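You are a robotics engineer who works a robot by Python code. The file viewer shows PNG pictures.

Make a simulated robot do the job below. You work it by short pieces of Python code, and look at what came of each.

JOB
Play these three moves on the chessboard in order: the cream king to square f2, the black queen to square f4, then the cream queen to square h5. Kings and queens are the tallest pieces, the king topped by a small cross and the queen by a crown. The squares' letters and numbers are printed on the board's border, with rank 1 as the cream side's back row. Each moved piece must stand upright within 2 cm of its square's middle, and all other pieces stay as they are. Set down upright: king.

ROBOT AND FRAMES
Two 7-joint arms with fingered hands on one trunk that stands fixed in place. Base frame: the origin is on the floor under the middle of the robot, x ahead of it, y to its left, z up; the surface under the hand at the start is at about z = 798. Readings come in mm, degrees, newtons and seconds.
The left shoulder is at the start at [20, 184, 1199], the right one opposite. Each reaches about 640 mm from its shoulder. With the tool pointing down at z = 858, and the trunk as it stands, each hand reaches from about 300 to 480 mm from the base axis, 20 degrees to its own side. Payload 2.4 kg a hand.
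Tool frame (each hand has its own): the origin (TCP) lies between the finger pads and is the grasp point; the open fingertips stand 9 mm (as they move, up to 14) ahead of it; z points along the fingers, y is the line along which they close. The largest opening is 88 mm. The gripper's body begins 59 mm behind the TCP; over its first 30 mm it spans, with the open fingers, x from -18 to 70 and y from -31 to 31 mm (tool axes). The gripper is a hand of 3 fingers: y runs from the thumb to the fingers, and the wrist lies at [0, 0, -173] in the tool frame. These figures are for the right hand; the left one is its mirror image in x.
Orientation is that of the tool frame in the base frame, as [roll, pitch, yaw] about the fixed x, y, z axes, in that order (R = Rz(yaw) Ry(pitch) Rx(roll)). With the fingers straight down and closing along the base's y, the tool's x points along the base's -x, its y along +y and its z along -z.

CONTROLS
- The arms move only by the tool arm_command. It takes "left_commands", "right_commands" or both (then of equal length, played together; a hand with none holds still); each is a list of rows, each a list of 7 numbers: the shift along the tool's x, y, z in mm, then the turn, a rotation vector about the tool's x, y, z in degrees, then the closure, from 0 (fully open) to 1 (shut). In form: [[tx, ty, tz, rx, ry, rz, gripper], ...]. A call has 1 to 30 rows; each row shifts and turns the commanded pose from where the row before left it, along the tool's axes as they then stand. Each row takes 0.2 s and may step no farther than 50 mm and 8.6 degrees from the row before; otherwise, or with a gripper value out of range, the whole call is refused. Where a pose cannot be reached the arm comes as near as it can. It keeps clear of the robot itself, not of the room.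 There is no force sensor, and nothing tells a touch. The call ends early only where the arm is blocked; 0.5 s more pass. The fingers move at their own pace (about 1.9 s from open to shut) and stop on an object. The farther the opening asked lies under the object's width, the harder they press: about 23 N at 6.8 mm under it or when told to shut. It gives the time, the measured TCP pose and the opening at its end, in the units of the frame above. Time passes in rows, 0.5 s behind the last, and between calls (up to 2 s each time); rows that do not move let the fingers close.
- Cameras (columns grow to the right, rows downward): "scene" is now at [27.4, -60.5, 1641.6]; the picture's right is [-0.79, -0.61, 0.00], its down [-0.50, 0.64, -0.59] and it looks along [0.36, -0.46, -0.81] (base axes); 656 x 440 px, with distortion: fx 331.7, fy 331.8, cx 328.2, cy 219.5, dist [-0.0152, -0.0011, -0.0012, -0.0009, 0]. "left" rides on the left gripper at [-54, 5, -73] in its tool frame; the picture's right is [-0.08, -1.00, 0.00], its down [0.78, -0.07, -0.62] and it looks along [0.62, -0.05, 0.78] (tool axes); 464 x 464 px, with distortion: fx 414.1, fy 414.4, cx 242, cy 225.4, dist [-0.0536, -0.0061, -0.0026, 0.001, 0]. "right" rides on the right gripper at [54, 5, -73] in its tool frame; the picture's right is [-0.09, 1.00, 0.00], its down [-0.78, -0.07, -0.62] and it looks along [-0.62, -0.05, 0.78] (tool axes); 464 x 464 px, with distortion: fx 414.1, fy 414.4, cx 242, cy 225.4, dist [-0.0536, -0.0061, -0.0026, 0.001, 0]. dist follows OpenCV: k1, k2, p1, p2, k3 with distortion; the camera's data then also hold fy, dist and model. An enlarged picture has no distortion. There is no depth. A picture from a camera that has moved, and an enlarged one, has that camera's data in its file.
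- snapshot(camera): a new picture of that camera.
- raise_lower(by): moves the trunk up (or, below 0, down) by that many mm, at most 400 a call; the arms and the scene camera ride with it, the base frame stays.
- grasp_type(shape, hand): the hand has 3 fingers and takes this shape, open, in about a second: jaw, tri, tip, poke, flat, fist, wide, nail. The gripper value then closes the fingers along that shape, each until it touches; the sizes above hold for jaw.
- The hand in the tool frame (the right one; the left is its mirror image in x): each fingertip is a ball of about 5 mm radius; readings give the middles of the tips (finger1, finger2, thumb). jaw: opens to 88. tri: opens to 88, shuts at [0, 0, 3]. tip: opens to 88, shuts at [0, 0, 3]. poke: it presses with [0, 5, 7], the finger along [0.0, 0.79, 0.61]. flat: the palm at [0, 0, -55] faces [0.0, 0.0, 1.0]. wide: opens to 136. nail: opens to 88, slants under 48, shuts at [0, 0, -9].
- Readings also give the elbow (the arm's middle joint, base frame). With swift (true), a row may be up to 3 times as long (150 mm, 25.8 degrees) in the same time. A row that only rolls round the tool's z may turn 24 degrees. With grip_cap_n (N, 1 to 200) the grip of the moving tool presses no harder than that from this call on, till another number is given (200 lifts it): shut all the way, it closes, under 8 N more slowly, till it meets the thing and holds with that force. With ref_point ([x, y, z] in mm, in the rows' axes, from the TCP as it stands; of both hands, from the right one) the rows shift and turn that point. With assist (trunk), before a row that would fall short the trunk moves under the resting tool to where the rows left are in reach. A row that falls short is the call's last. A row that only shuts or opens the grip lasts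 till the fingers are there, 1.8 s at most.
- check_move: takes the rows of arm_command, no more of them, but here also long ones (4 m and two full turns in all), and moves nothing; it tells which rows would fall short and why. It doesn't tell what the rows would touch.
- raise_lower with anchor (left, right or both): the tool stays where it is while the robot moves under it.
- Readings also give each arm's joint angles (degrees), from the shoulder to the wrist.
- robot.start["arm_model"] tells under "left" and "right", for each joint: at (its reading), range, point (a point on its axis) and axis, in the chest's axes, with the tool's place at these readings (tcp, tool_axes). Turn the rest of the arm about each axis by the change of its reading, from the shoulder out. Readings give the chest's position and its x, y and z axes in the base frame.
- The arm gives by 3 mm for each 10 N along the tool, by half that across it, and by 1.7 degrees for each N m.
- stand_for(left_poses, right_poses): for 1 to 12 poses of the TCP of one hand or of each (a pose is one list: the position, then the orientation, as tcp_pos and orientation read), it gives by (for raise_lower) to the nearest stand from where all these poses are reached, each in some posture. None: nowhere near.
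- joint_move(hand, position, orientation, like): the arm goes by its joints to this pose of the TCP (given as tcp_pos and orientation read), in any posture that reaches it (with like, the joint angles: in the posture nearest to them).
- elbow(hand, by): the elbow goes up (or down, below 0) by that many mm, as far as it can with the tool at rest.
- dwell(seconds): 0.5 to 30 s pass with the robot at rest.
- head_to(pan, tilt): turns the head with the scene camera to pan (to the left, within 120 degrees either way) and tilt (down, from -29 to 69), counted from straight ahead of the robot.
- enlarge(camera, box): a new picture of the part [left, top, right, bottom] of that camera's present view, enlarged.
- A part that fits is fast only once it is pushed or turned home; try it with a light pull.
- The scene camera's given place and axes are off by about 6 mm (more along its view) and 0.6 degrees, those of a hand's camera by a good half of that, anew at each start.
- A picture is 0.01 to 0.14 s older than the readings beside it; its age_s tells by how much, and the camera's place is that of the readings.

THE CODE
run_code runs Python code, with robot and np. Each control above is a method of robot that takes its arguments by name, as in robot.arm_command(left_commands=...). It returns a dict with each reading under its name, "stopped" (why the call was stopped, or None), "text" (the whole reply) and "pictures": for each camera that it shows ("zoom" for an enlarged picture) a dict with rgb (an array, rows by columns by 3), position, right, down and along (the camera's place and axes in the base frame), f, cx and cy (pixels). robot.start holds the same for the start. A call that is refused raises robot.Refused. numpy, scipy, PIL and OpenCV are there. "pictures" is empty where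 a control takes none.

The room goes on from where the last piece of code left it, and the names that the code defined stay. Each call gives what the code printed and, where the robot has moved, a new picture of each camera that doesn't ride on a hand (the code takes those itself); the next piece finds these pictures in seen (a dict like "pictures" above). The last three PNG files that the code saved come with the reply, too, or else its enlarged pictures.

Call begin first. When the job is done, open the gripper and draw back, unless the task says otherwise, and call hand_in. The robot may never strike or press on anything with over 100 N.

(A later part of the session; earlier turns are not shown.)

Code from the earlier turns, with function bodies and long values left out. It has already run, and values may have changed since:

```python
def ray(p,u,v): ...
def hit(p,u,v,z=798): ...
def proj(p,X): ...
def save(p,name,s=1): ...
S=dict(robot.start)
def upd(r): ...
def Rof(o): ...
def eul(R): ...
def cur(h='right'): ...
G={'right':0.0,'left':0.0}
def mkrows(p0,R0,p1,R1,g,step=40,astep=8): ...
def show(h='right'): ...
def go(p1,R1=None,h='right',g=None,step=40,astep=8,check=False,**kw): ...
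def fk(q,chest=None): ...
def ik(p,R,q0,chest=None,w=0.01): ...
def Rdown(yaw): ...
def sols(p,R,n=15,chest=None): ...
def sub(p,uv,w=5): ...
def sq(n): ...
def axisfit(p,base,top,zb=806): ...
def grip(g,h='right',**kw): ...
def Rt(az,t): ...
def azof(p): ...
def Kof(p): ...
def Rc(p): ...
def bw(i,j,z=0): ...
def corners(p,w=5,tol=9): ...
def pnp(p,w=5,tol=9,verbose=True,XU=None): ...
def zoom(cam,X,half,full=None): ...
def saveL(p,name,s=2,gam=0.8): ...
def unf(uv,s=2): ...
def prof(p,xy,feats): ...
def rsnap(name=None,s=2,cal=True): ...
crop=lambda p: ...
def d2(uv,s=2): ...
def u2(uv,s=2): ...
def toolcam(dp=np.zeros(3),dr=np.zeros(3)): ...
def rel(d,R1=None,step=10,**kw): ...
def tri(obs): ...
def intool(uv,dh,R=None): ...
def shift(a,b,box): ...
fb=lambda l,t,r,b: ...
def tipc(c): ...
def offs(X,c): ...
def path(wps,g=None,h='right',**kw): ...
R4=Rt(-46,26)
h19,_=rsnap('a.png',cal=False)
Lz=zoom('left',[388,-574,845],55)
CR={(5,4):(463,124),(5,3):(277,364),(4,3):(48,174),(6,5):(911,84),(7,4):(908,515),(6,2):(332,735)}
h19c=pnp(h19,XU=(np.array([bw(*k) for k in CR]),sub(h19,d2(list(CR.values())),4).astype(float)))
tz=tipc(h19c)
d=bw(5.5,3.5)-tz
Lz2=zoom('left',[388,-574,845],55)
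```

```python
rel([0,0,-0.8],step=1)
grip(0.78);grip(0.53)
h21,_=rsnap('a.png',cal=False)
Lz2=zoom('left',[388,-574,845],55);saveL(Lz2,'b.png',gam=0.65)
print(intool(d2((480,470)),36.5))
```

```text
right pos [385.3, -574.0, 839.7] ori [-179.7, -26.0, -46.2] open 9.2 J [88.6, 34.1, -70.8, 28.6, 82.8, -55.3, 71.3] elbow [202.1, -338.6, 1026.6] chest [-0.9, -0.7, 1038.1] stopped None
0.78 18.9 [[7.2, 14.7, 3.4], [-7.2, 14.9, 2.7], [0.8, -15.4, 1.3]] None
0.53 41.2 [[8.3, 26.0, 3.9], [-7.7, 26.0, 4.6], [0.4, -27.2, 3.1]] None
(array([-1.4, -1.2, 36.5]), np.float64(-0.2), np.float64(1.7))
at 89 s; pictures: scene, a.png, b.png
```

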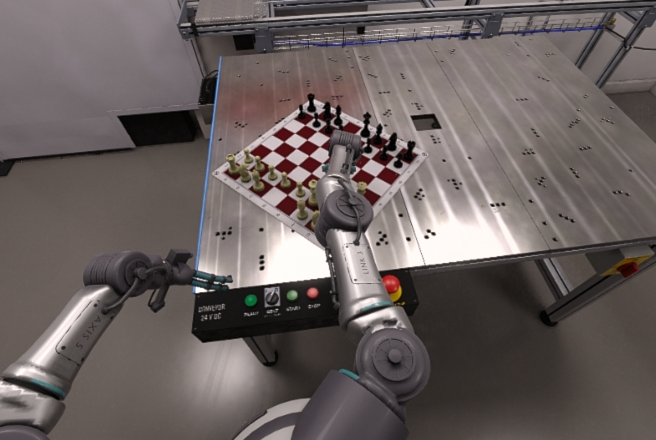

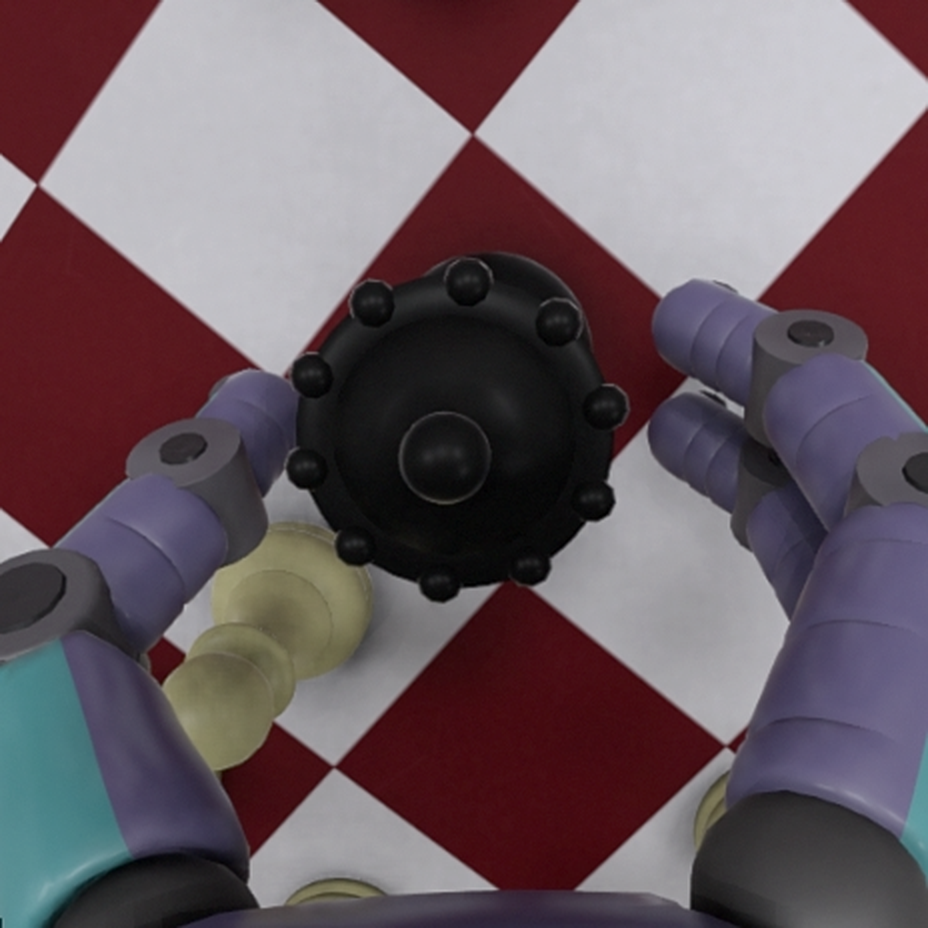

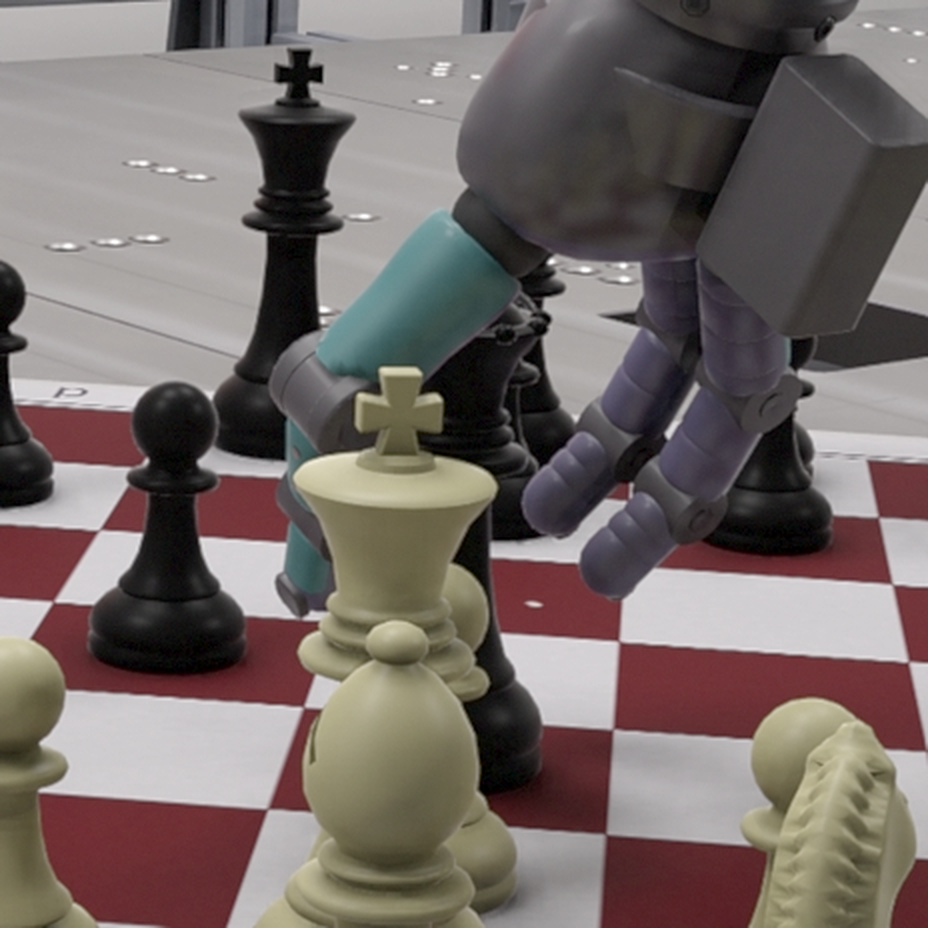

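```python
upd(robot.dwell(seconds=1))
h22,_=rsnap(cal=False)
sh=shift(h21,h22,(150,140,305,295));print(sh,intool(d2((456,437)),37.5))
if np.hypot(*sh)<3:
    grip(0.48)
    p=cur()[0]
    path([(p+[0,0,70],R4,8),(p+[-15,15,115],R4,15)])
    upd(robot.dwell(seconds=0.5))
    h23,h23c=rsnap('a.png')
    Lz2=zoom('left',[350,-540,845],80);saveL(Lz2,'b.png',gam=0.7)
else: save(h22,'a.png',2)
```

```text
[0.019999999552965164, -0.009999999776482582] (array([ 1.7, -2.2, 37.5]), np.float64(2.7), np.float64(0.1))
0.48 44.8 [[8.4, 28.1, 4.1], [-7.3, 26.9, 3.7], [-0.4, -28.2, 3.0]] None
right pos [368.8, -559.2, 953.7] ori [179.7, -26.0, -45.9] open 44.5 J [107.7, 23.6, -82.7, 47.8, 79.5, -66.8, 63.3] elbow [222.1, -302.5, 1099.0] chest [-0.9, -0.7, 1038.3] stopped None
n 15 dpos [5.  1.3 1.8] drot [0.42, -0.38, -0.3] err med 0.15 max 0.23
at 94 s; pictures: scene, a.png, b.png
```

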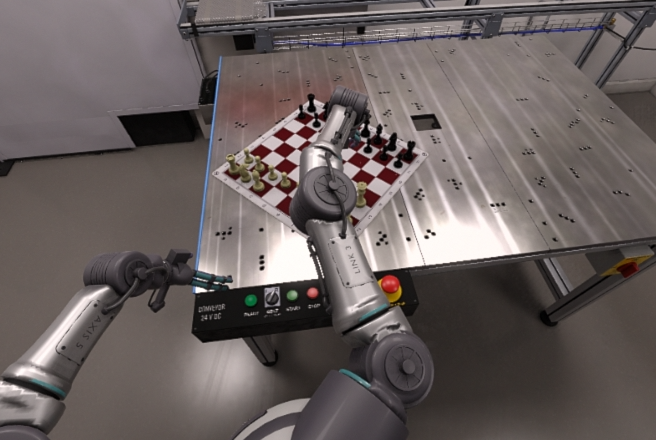

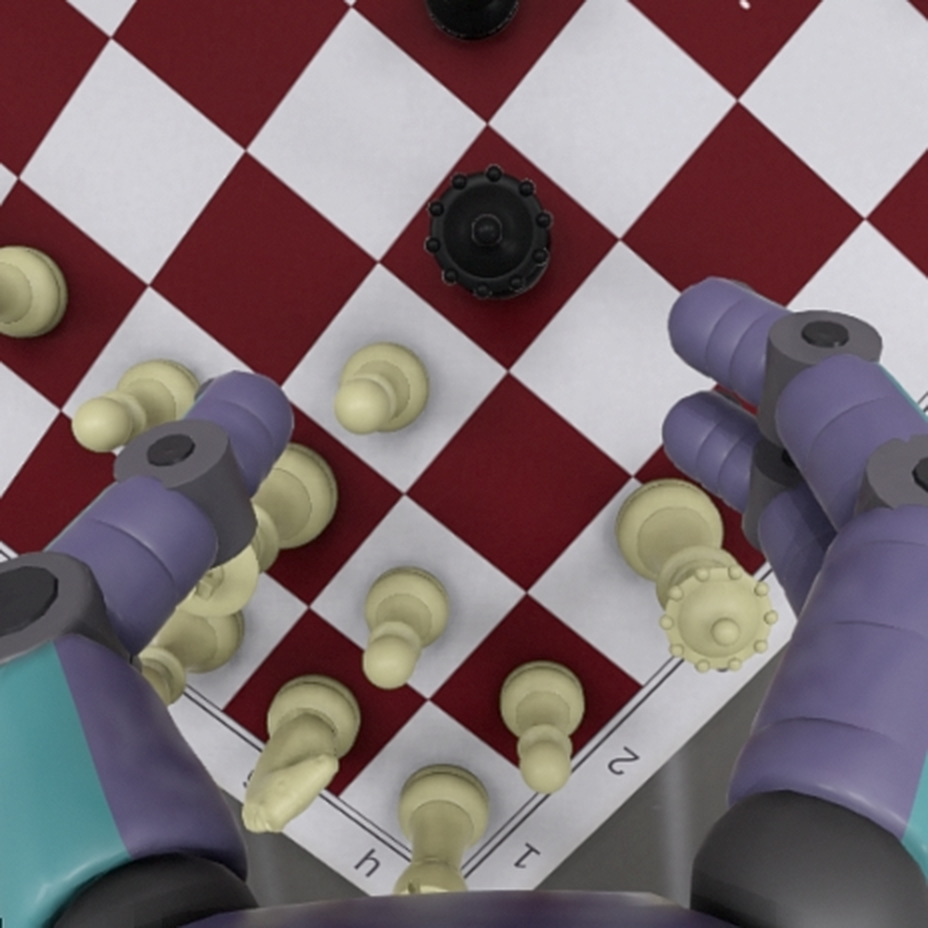

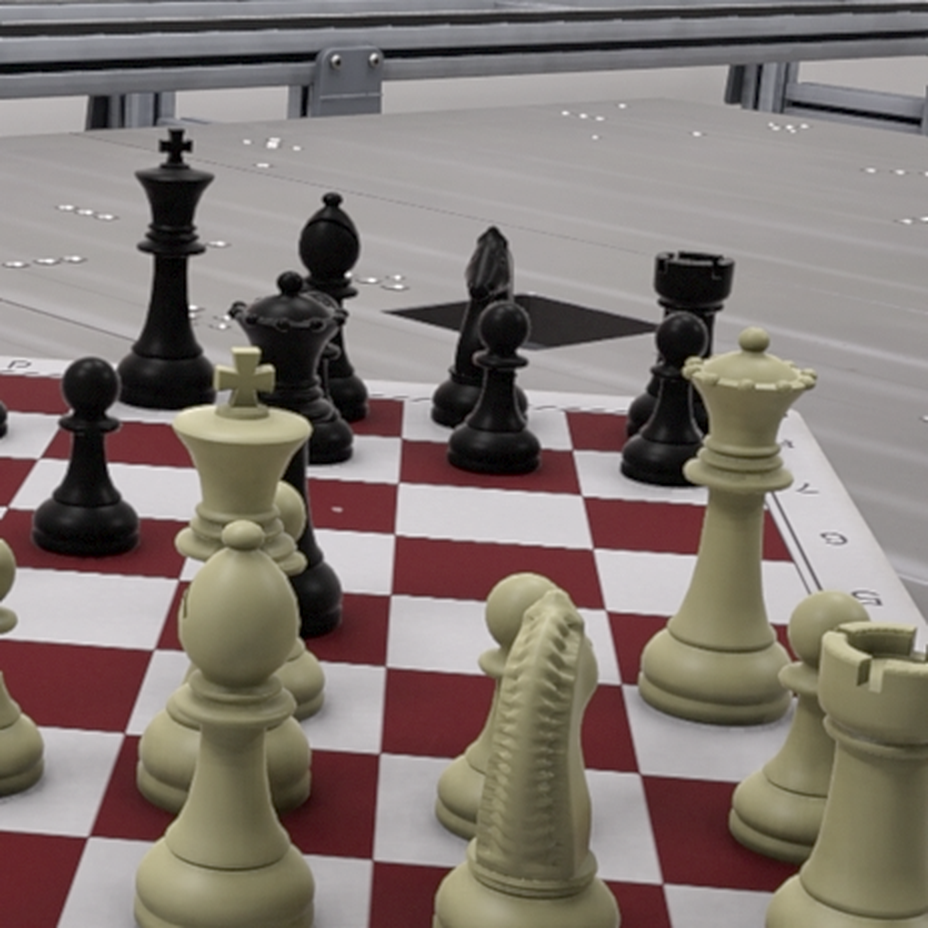

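```python
print('q',hit(h23c,*d2((488,232)),z=868.5)-bw(5.5,3.5),'Q',hit(h23c,*d2((719,620)),z=868.5))
RQ=Rt(-56,26)
go([293,-543,955],RQ,step=15,astep=4)
go([292.5,-543,915],RQ,step=10)
upd(robot.dwell(seconds=1))
h24,h24c=rsnap('a.png')
Lz=zoom('left',[298,-543,865],62);saveL(Lz,'b.png')
```

```text
q [ 1.3 -1.2 70.5] Q [ 298.  -543.   868.5]
right pos [294.6, -542.2, 956.6] ori [-180.0, -26.3, -55.9] open 44.8 J [113.9, 11.7, -83.8, 82.0, 81.7, -61.9, 50.0] elbow [228.7, -258.8, 1124.8] chest [0.1, 0.5, 1036.6] stopped None
right pos [291.7, -542.7, 913.0] ori [179.9, -25.8, -55.9] open 44.8 J [109.3, 12.7, -78.9, 84.5, 87.3, -57.4, 45.9] elbow [238.7, -263.1, 1107.5] chest [1.6, -0.5, 1038.1] stopped None
n 7 dpos [4.1 0.1 2.2] drot [0.3, -0.29, -0.34] err med 0.05 max 0.14
at 98 s; pictures: scene, a.png, b.png
```

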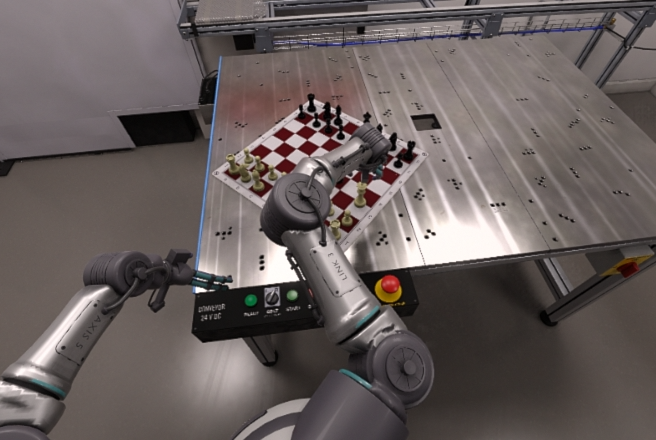

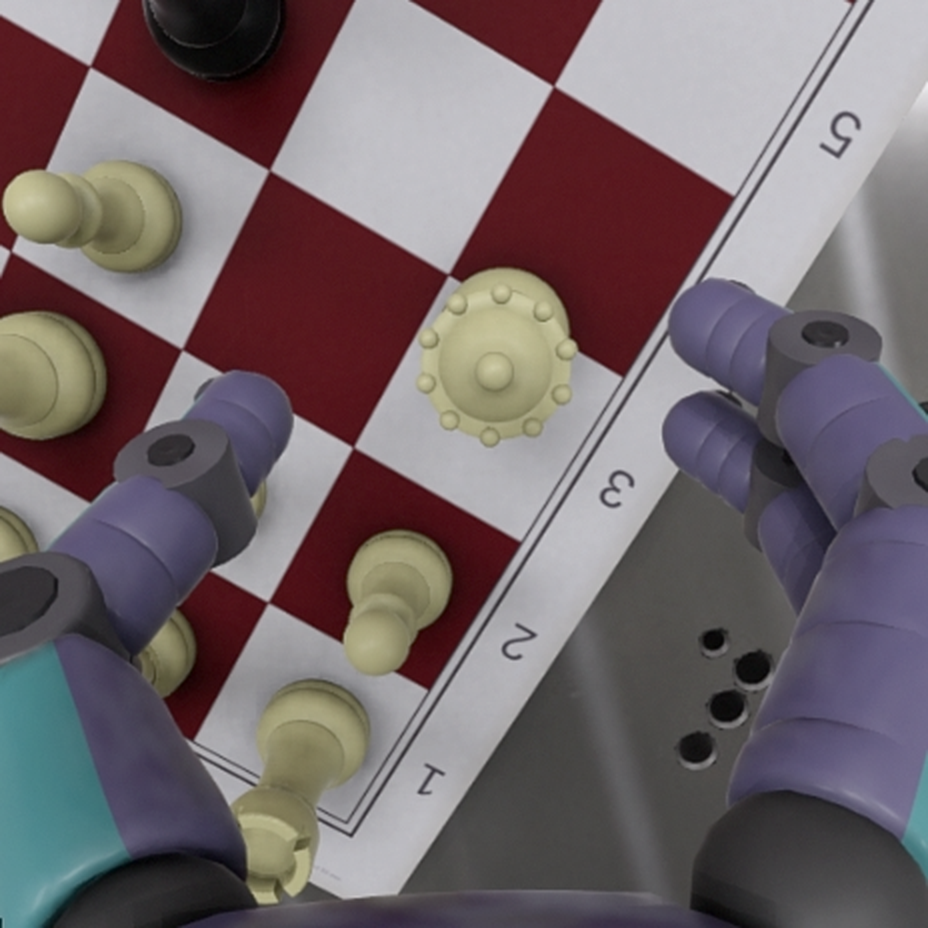

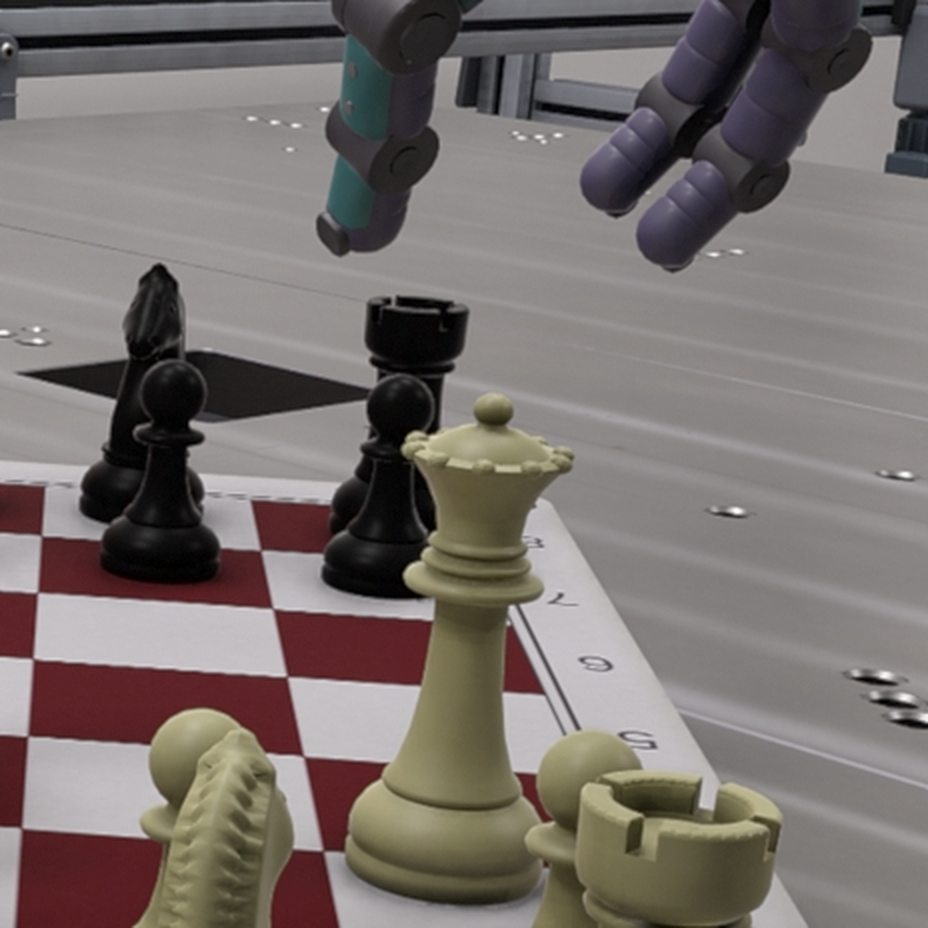

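```python
Qc=hit(h24c,*d2((496,367)),z=868.5);tz=tipc(h24c);print(Qc,tz,offs(Qc,h24c))
d=Qc-tz-1.0*cur()[1][:,1]
if np.linalg.norm(d[:2])<6:
    p=cur()[0]
    path([(p+[d[0],d[1],-10],cur()[1],5),(p+[d[0],d[1],-50],cur()[1],8)])
    upd(robot.dwell(seconds=0.5))
    h25,h25c=rsnap('a.png')
    Lz=zoom('left',[298,-543,855],62);saveL(Lz,'b.png')
```

```text
[ 298.2 -543.   868.5] [ 299.3 -542.6  905.6] (array([ -1.2,  -0.3, -37.1]), np.float64(-0.4), np.float64(1.1))
right pos [291.4, -541.9, 863.7] ori [179.9, -25.8, -55.9] open 44.8 J [105.2, 14.2, -71.8, 85.6, 92.8, -51.0, 41.4] elbow [238.0, -267.9, 1090.8] chest [1.5, -0.4, 1038.0] stopped None
n 5 dpos [ 4.9 -0.2  1.1] drot [0.22, -0.4, -0.43] err med 0.07 max 0.10
at 100 s; pictures: scene, a.png, b.png
```

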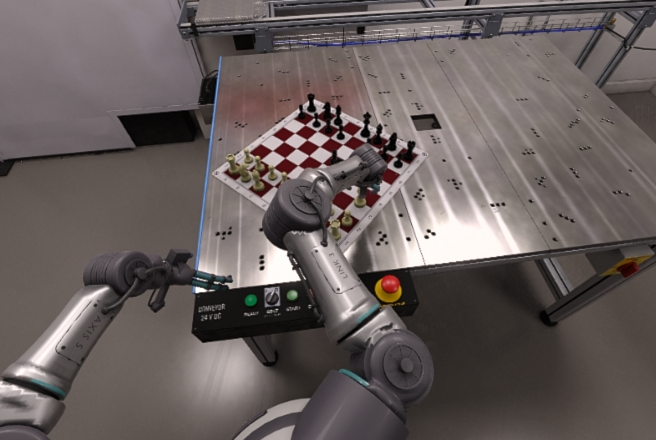

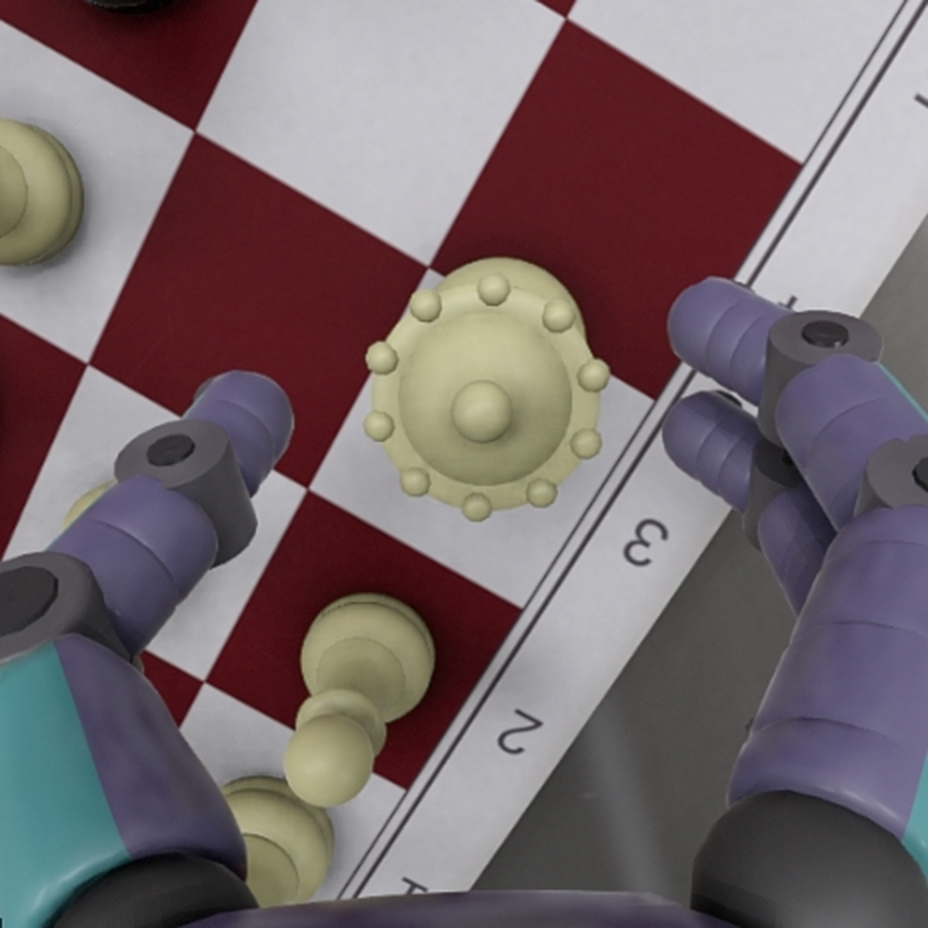

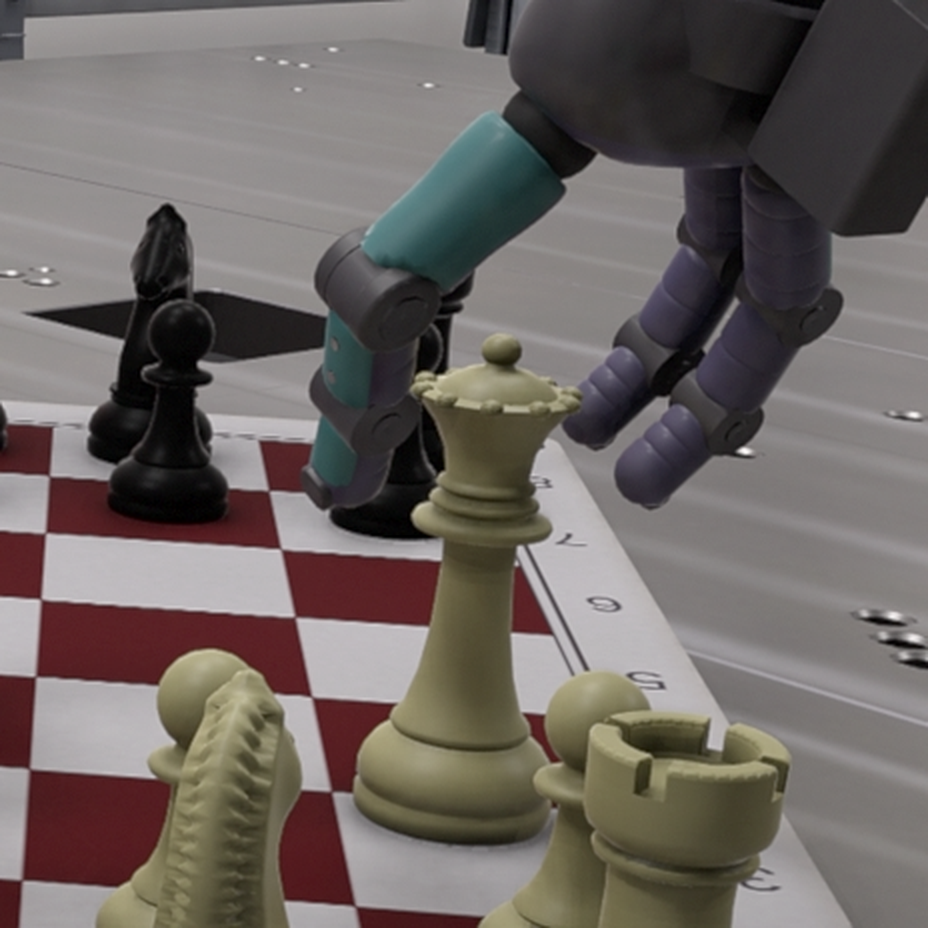

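```python
tz=tipc(h25c);X,u,y=intool(d2((485,402)),868.5-tz[2]);print(tz,X,u,y)
d=X-1.0*cur()[1][:,1];p=cur()[0]
path([(p+[d[0],d[1],-6],cur()[1],3),(p+[d[0],d[1],832-tz[2]],cur()[1],5)])
grip(0.68)
h26,_=rsnap('a.png',cal=False)
Lz=zoom('left',[298,-543,850],62);saveL(Lz,'b.png')
```

```text
[ 298.6 -541.1  857.7] [-0.1 -1.6 10.8] 1.3 1.0
right pos [293.3, -543.0, 839.4] ori [179.9, -25.8, -55.9] open 44.8 J [101.6, 15.8, -69.1, 83.3, 95.7, -49.0, 40.8] elbow [241.5, -271.7, 1071.8] chest [0.1, 0.4, 1035.4] stopped None
0.68 26.9 [[7.7, 17.9, 2.8], [-8.0, 18.6, 2.1], [0.3, -18.2, 2.0]] None
at 103 s; pictures: scene, a.png, b.png
```

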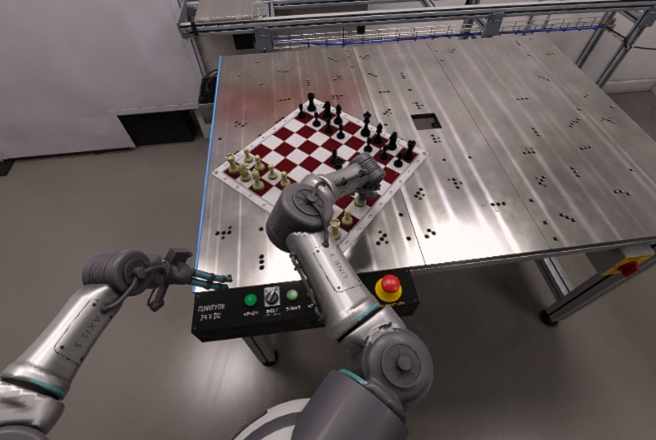

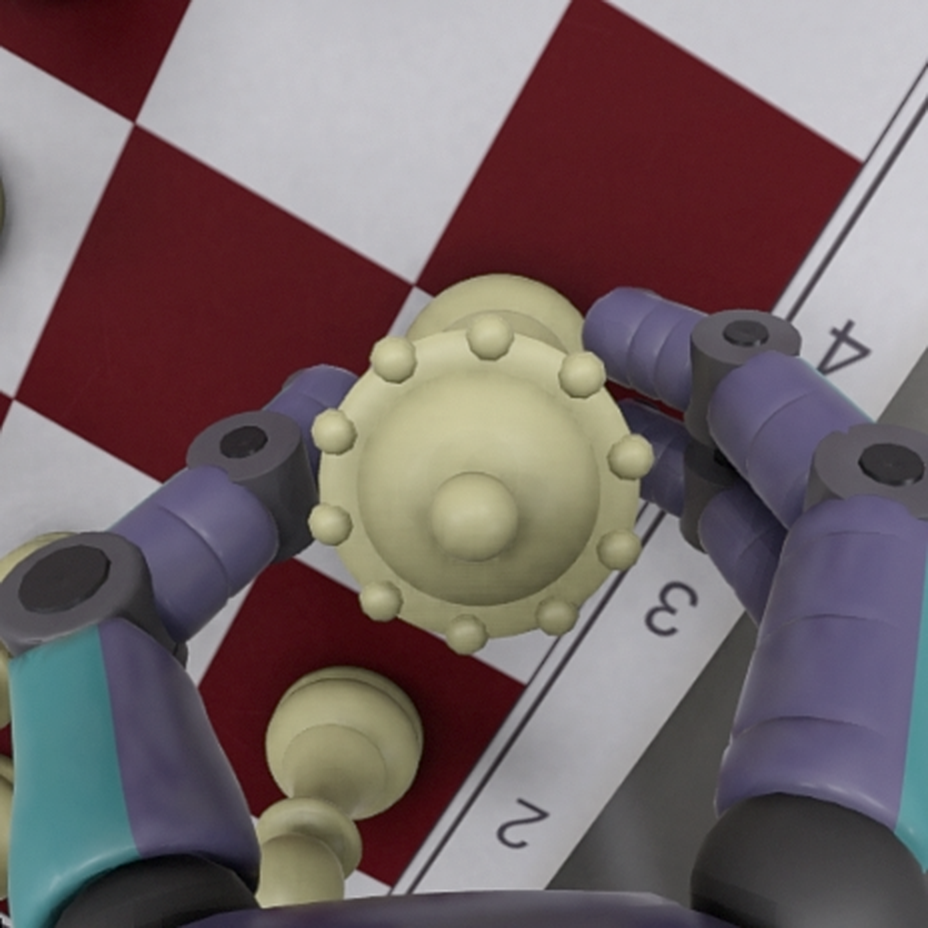

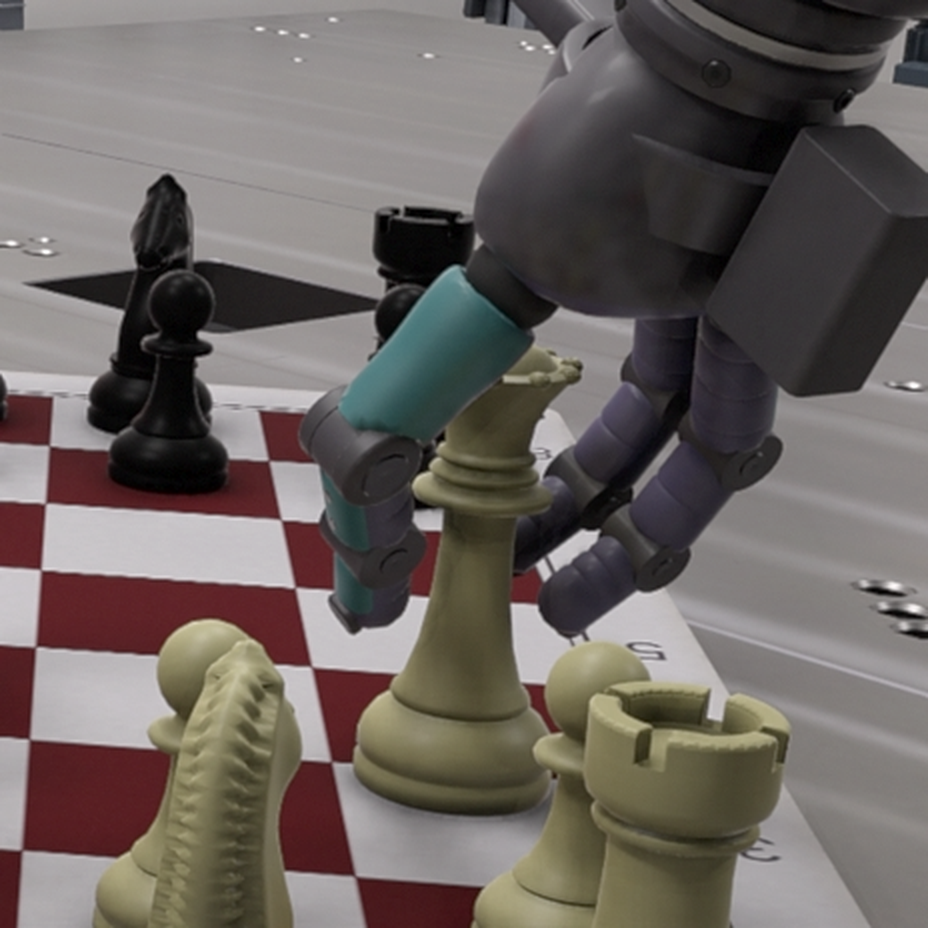

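```python
X,u,y=intool(d2((479,492)),868.5-833);print(X,u,y)
if abs(u)>1.2:
    uu=np.cross([0,0,1],cur()[1][:,1]);rel(uu*u,step=2)
grip(1.0,grip_cap_n=5)
upd(robot.dwell(seconds=0.5));print(S['right_opening'],S['right_fingertips'])
h27,_=rsnap('a.png',cal=False)
Lz=zoom('left',[298,-543,850],62);saveL(Lz,'b.png')
PQ=cur()[0].copy();print(PQ)
```

```text
[-2.3  0.9 35.5] -2.0 1.4
right pos [292.4, -541.6, 837.2] ori [179.9, -25.8, -55.9] open 26.9 J [101.9, 15.4, -68.8, 84.3, 96.2, -48.8, 40.0] elbow [240.8, -271.1, 1072.3] chest [0.1, 0.5, 1035.4] stopped None
1.0 6.6 [[7.7, 9.5, 3.4], [-7.9, 10.1, 3.5], [0.6, -9.7, 3.4]] None
6.4 [[7.7, 9.5, 3.4], [-7.9, 10.1, 3.5], [0.6, -9.7, 3.4]]
[ 291.8 -540.4  836.8]
at 106 s; pictures: scene, a.png, b.png
```

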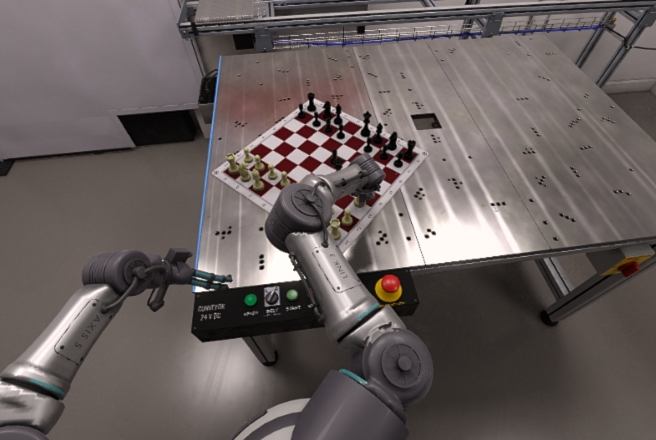

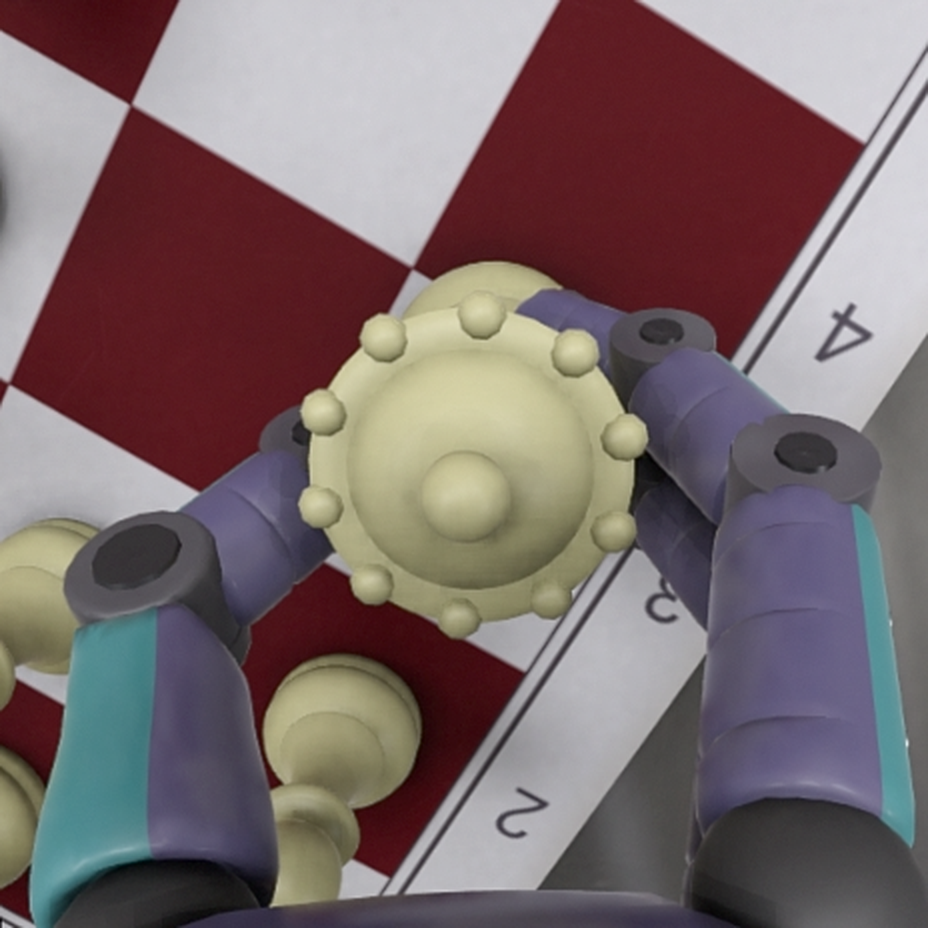

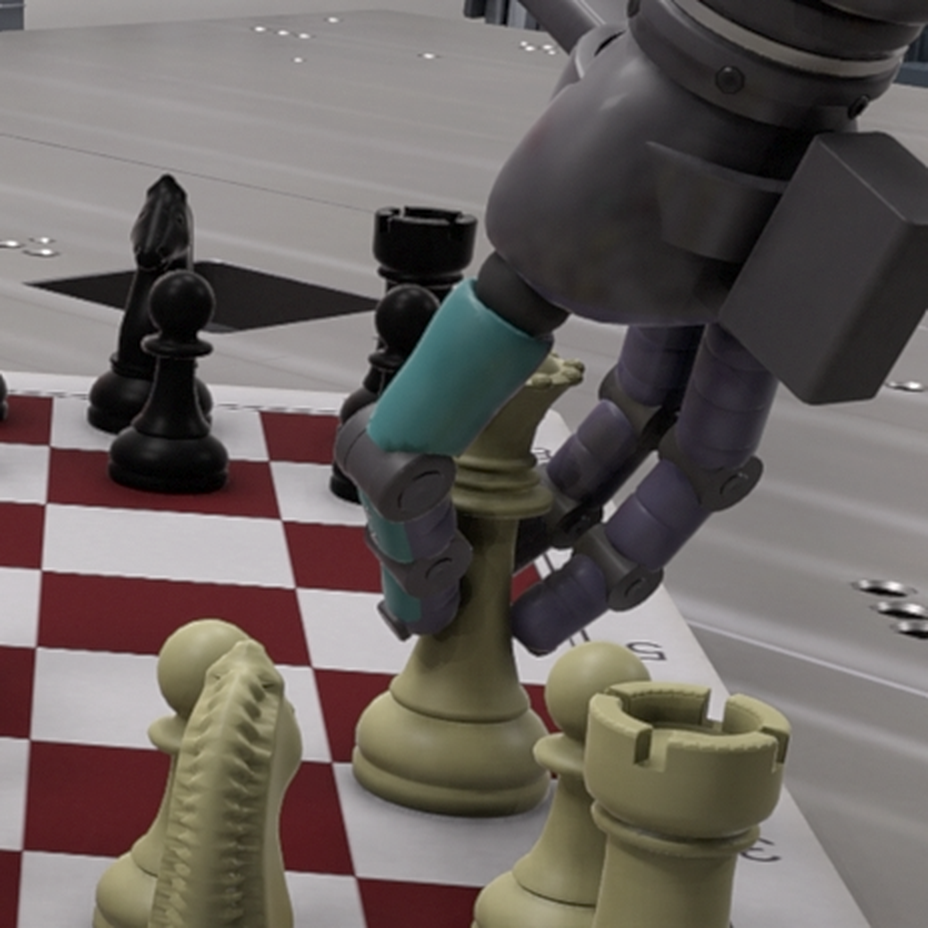

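```python
R5=Rt(-58,21.5)
path([(PQ+[0,0,25],cur()[1],6),([286,-621.5,862],R5,14),([286,-621.5,845],R5,6)])
h28,h28c=rsnap('a.png')
Lz=zoom('left',[290,-623,848],55);saveL(Lz,'b.png')
print(S['right_fingertips'])
```

```text
right pos [285.4, -621.4, 845.6] ori [-179.6, -21.4, -58.4] open 6.3 J [93.2, 40.1, -72.6, 41.7, 82.8, -59.5, 65.2] elbow [186.1, -357.7, 1041.7] chest [-0.6, 1.3, 1040.7] stopped None
pnp fail operands could not be broadcast together with shapes (1,0) (3,) 
[[7.7, 9.5, 3.4], [-7.9, 10.1, 3.5], [0.6, -9.7, 3.4]]
at 109 s; pictures: scene, a.png, b.png
```

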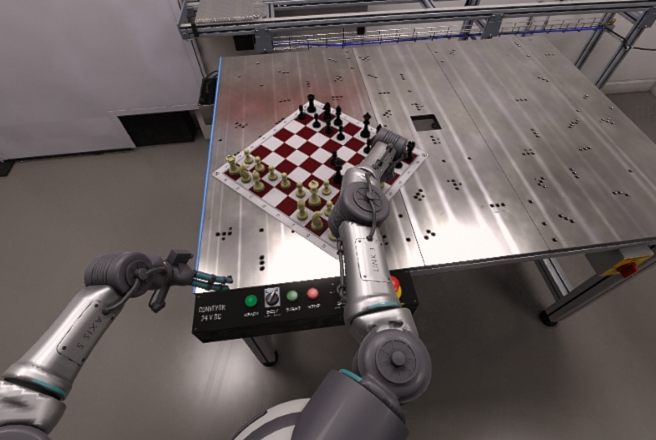

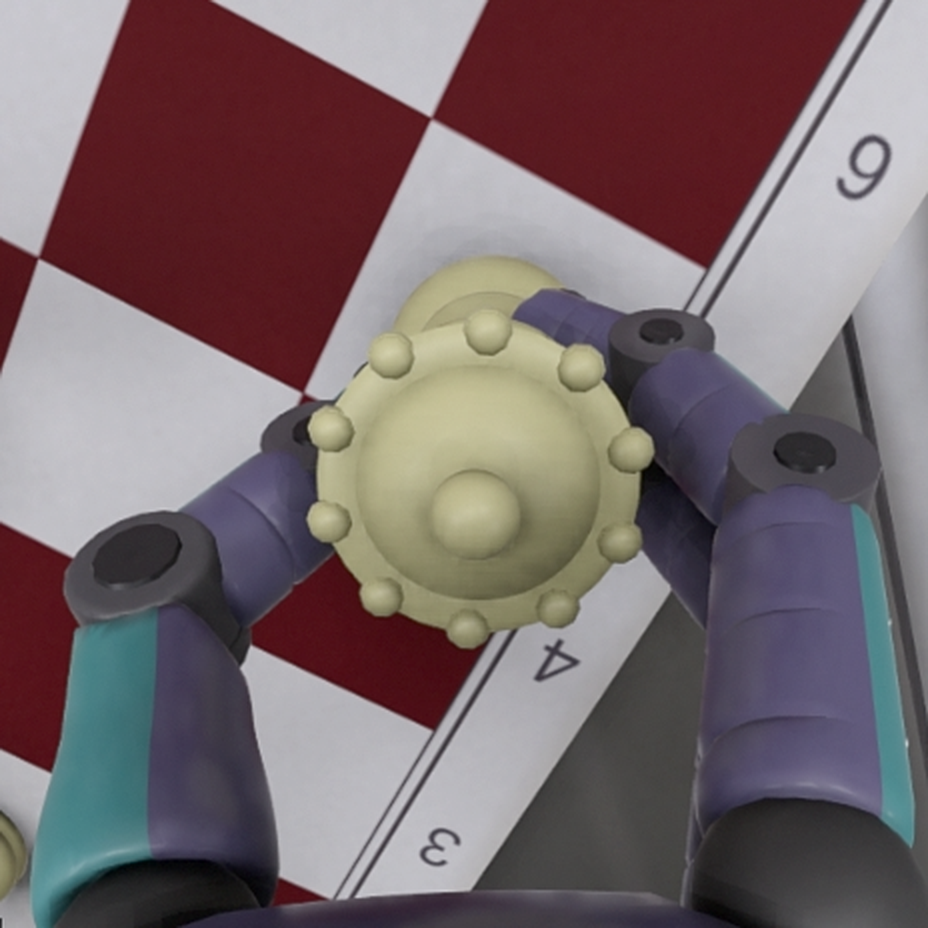

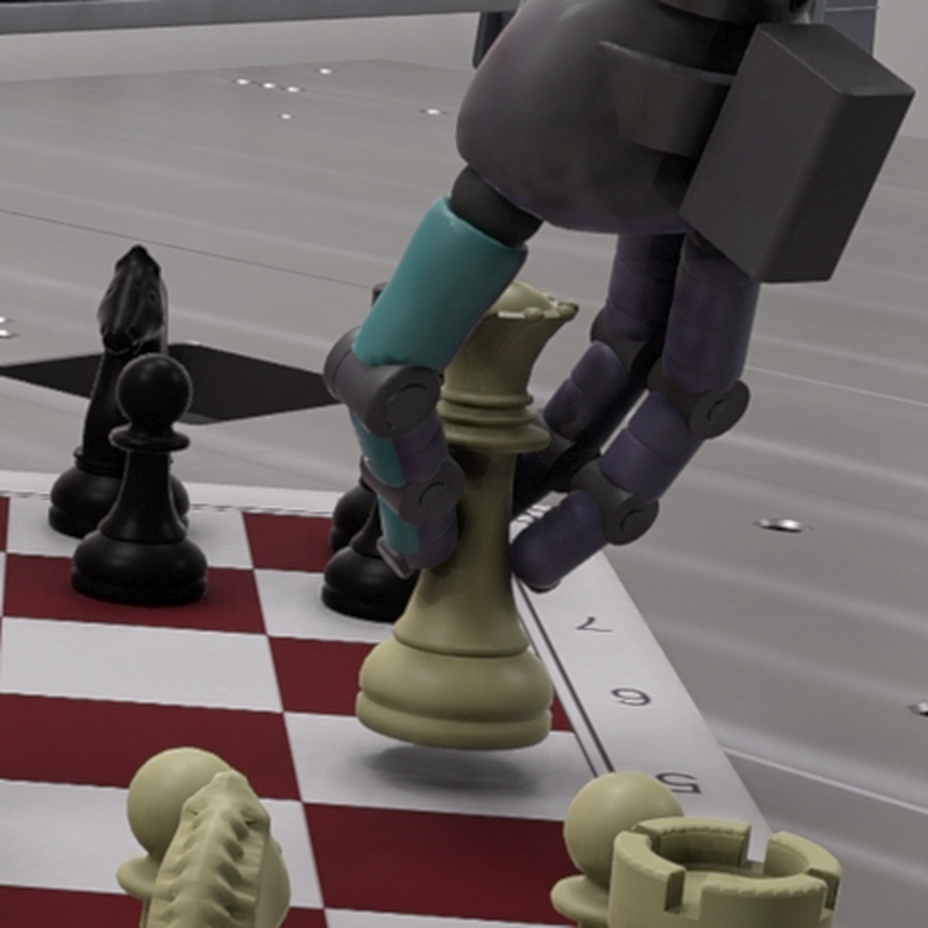

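```python
CR={(7,5):(432,120),(7,4):(304,393),(6,4):(38,258)}
h28c=pnp(h28,XU=(np.array([bw(*k) for k in CR]+[bw(8,5),bw(8,3)]),np.r_[sub(h28,d2(list(CR.values())),4),d2([(706,269),(433,731)])].astype(float)))
tz=tipc(h28c);print(tz,bw(7.5,4.5))
d=bw(7.5,4.5)-tz;d[:2]=np.clip(d[:2],-3,3)
rel([d[0],d[1],-3],Rt(-58.3,23.7),step=2,astep=1)
rel([0,0,-3.5],step=1.5)
h29,_=rsnap('a.png',cal=False)
Lz2=zoom('left',[290,-623,848],55);saveL(Lz2,'b.png')
```

```text
n 5 dpos [7.2 0.4 3.7] drot [0.46, -0.14, -0.36] err med 0.20 max 0.28
[ 292.6 -621.   838.9] [ 292.2 -623.6  798. ]
right pos [284.6, -625.4, 843.8] ori [-179.9, -23.5, -58.3] open 6.3 J [93.5, 38.9, -71.7, 44.6, 84.2, -56.5, 62.7] elbow [190.7, -354.4, 1041.4] chest [-0.6, 1.4, 1040.7] stopped None
right pos [284.6, -624.9, 839.6] ori [-179.9, -23.5, -58.3] open 6.3 J [92.6, 39.4, -71.0, 43.8, 84.2, -56.0, 62.9] elbow [188.1, -358.0, 1042.1] chest [-0.6, 1.3, 1040.7] stopped None
at 111 s; pictures: scene, a.png, b.png
```

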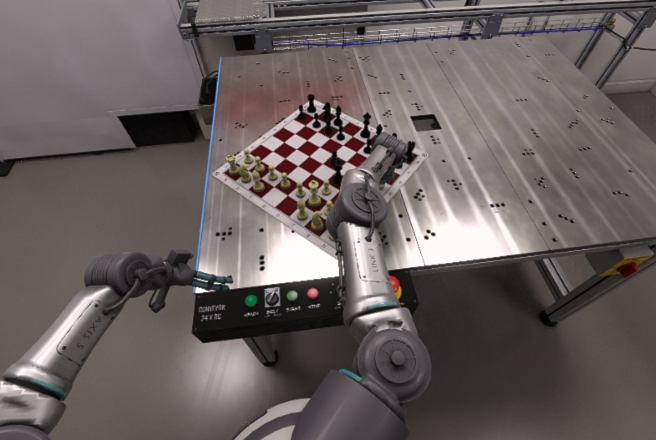

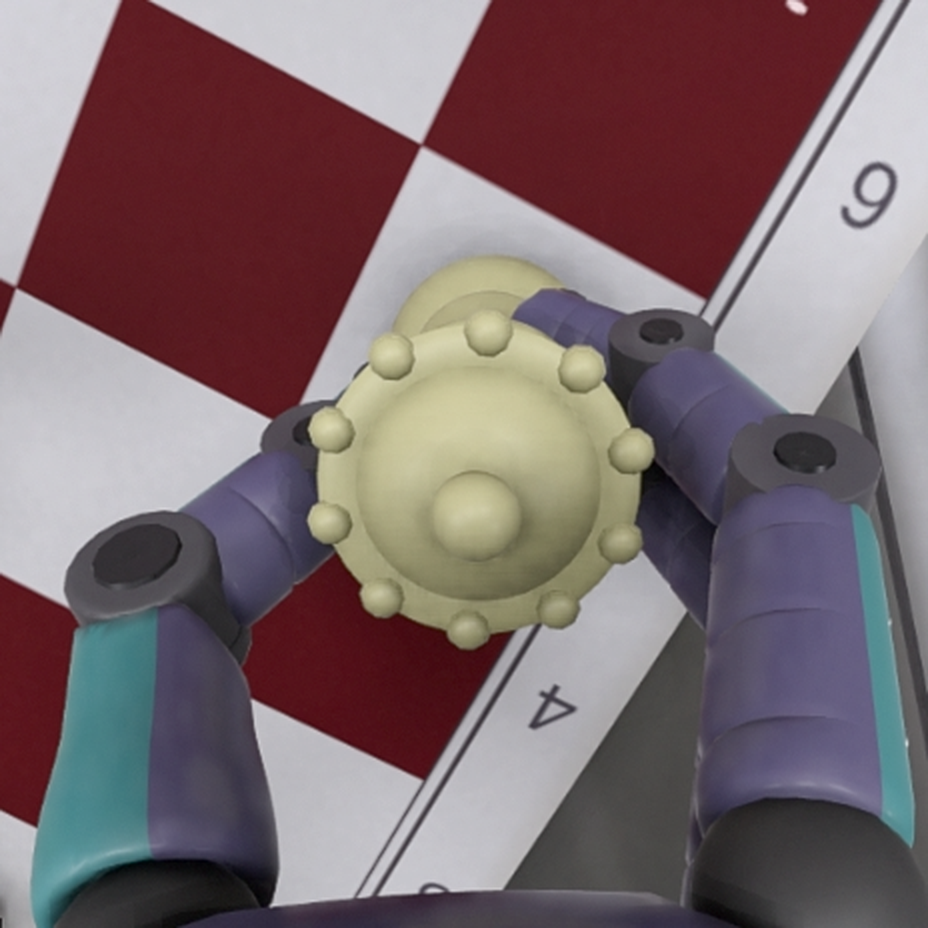

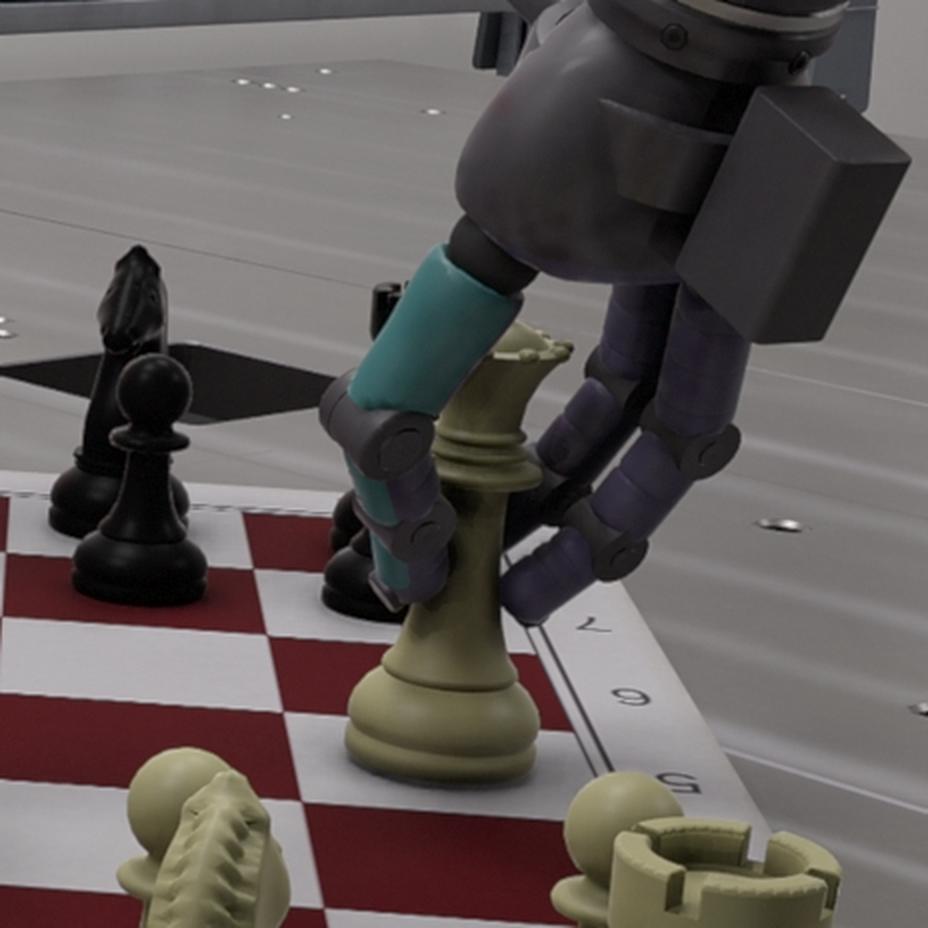

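```python
for i in range(3):
    rel([0,0,-0.8],step=1)
    h30,_=rsnap('a.png',cal=False)
    sh=shift(h29,h30,(160,170,315,315));print(sh)
    if np.hypot(*sh)>0.8:break
Lz2=zoom('left',[290,-623,848],55);saveL(Lz2,'b.png')
```

```text
right pos [284.5, -624.9, 839.6] ori [-179.9, -23.5, -58.3] open 6.3 J [92.6, 39.4, -71.0, 43.8, 84.2, -56.0, 62.9] elbow [188.1, -358.0, 1042.1] chest [-0.6, 1.4, 1040.7] stopped None
[-0.029999999329447746, -0.0]
right pos [284.8, -625.0, 839.2] ori [-179.9, -23.5, -58.3] open 6.3 J [92.4, 39.5, -70.9, 43.5, 84.2, -56.0, 63.1] elbow [185.9, -354.8, 1039.1] chest [-0.6, 1.4, 1040.7] stopped None
[0.07999999821186066, 0.03999999910593033]
right pos [285.2, -625.0, 838.4] ori [-179.9, -23.5, -58.3] open 6.3 J [92.1, 39.7, -70.7, 43.1, 84.2, -55.9, 63.4] elbow [187.5, -356.9, 1037.5] chest [-0.6, 1.5, 1040.8] stopped None
[-4.760000228881836, 0.5799999833106995]
at 112 s; pictures: scene, a.png, b.png
```

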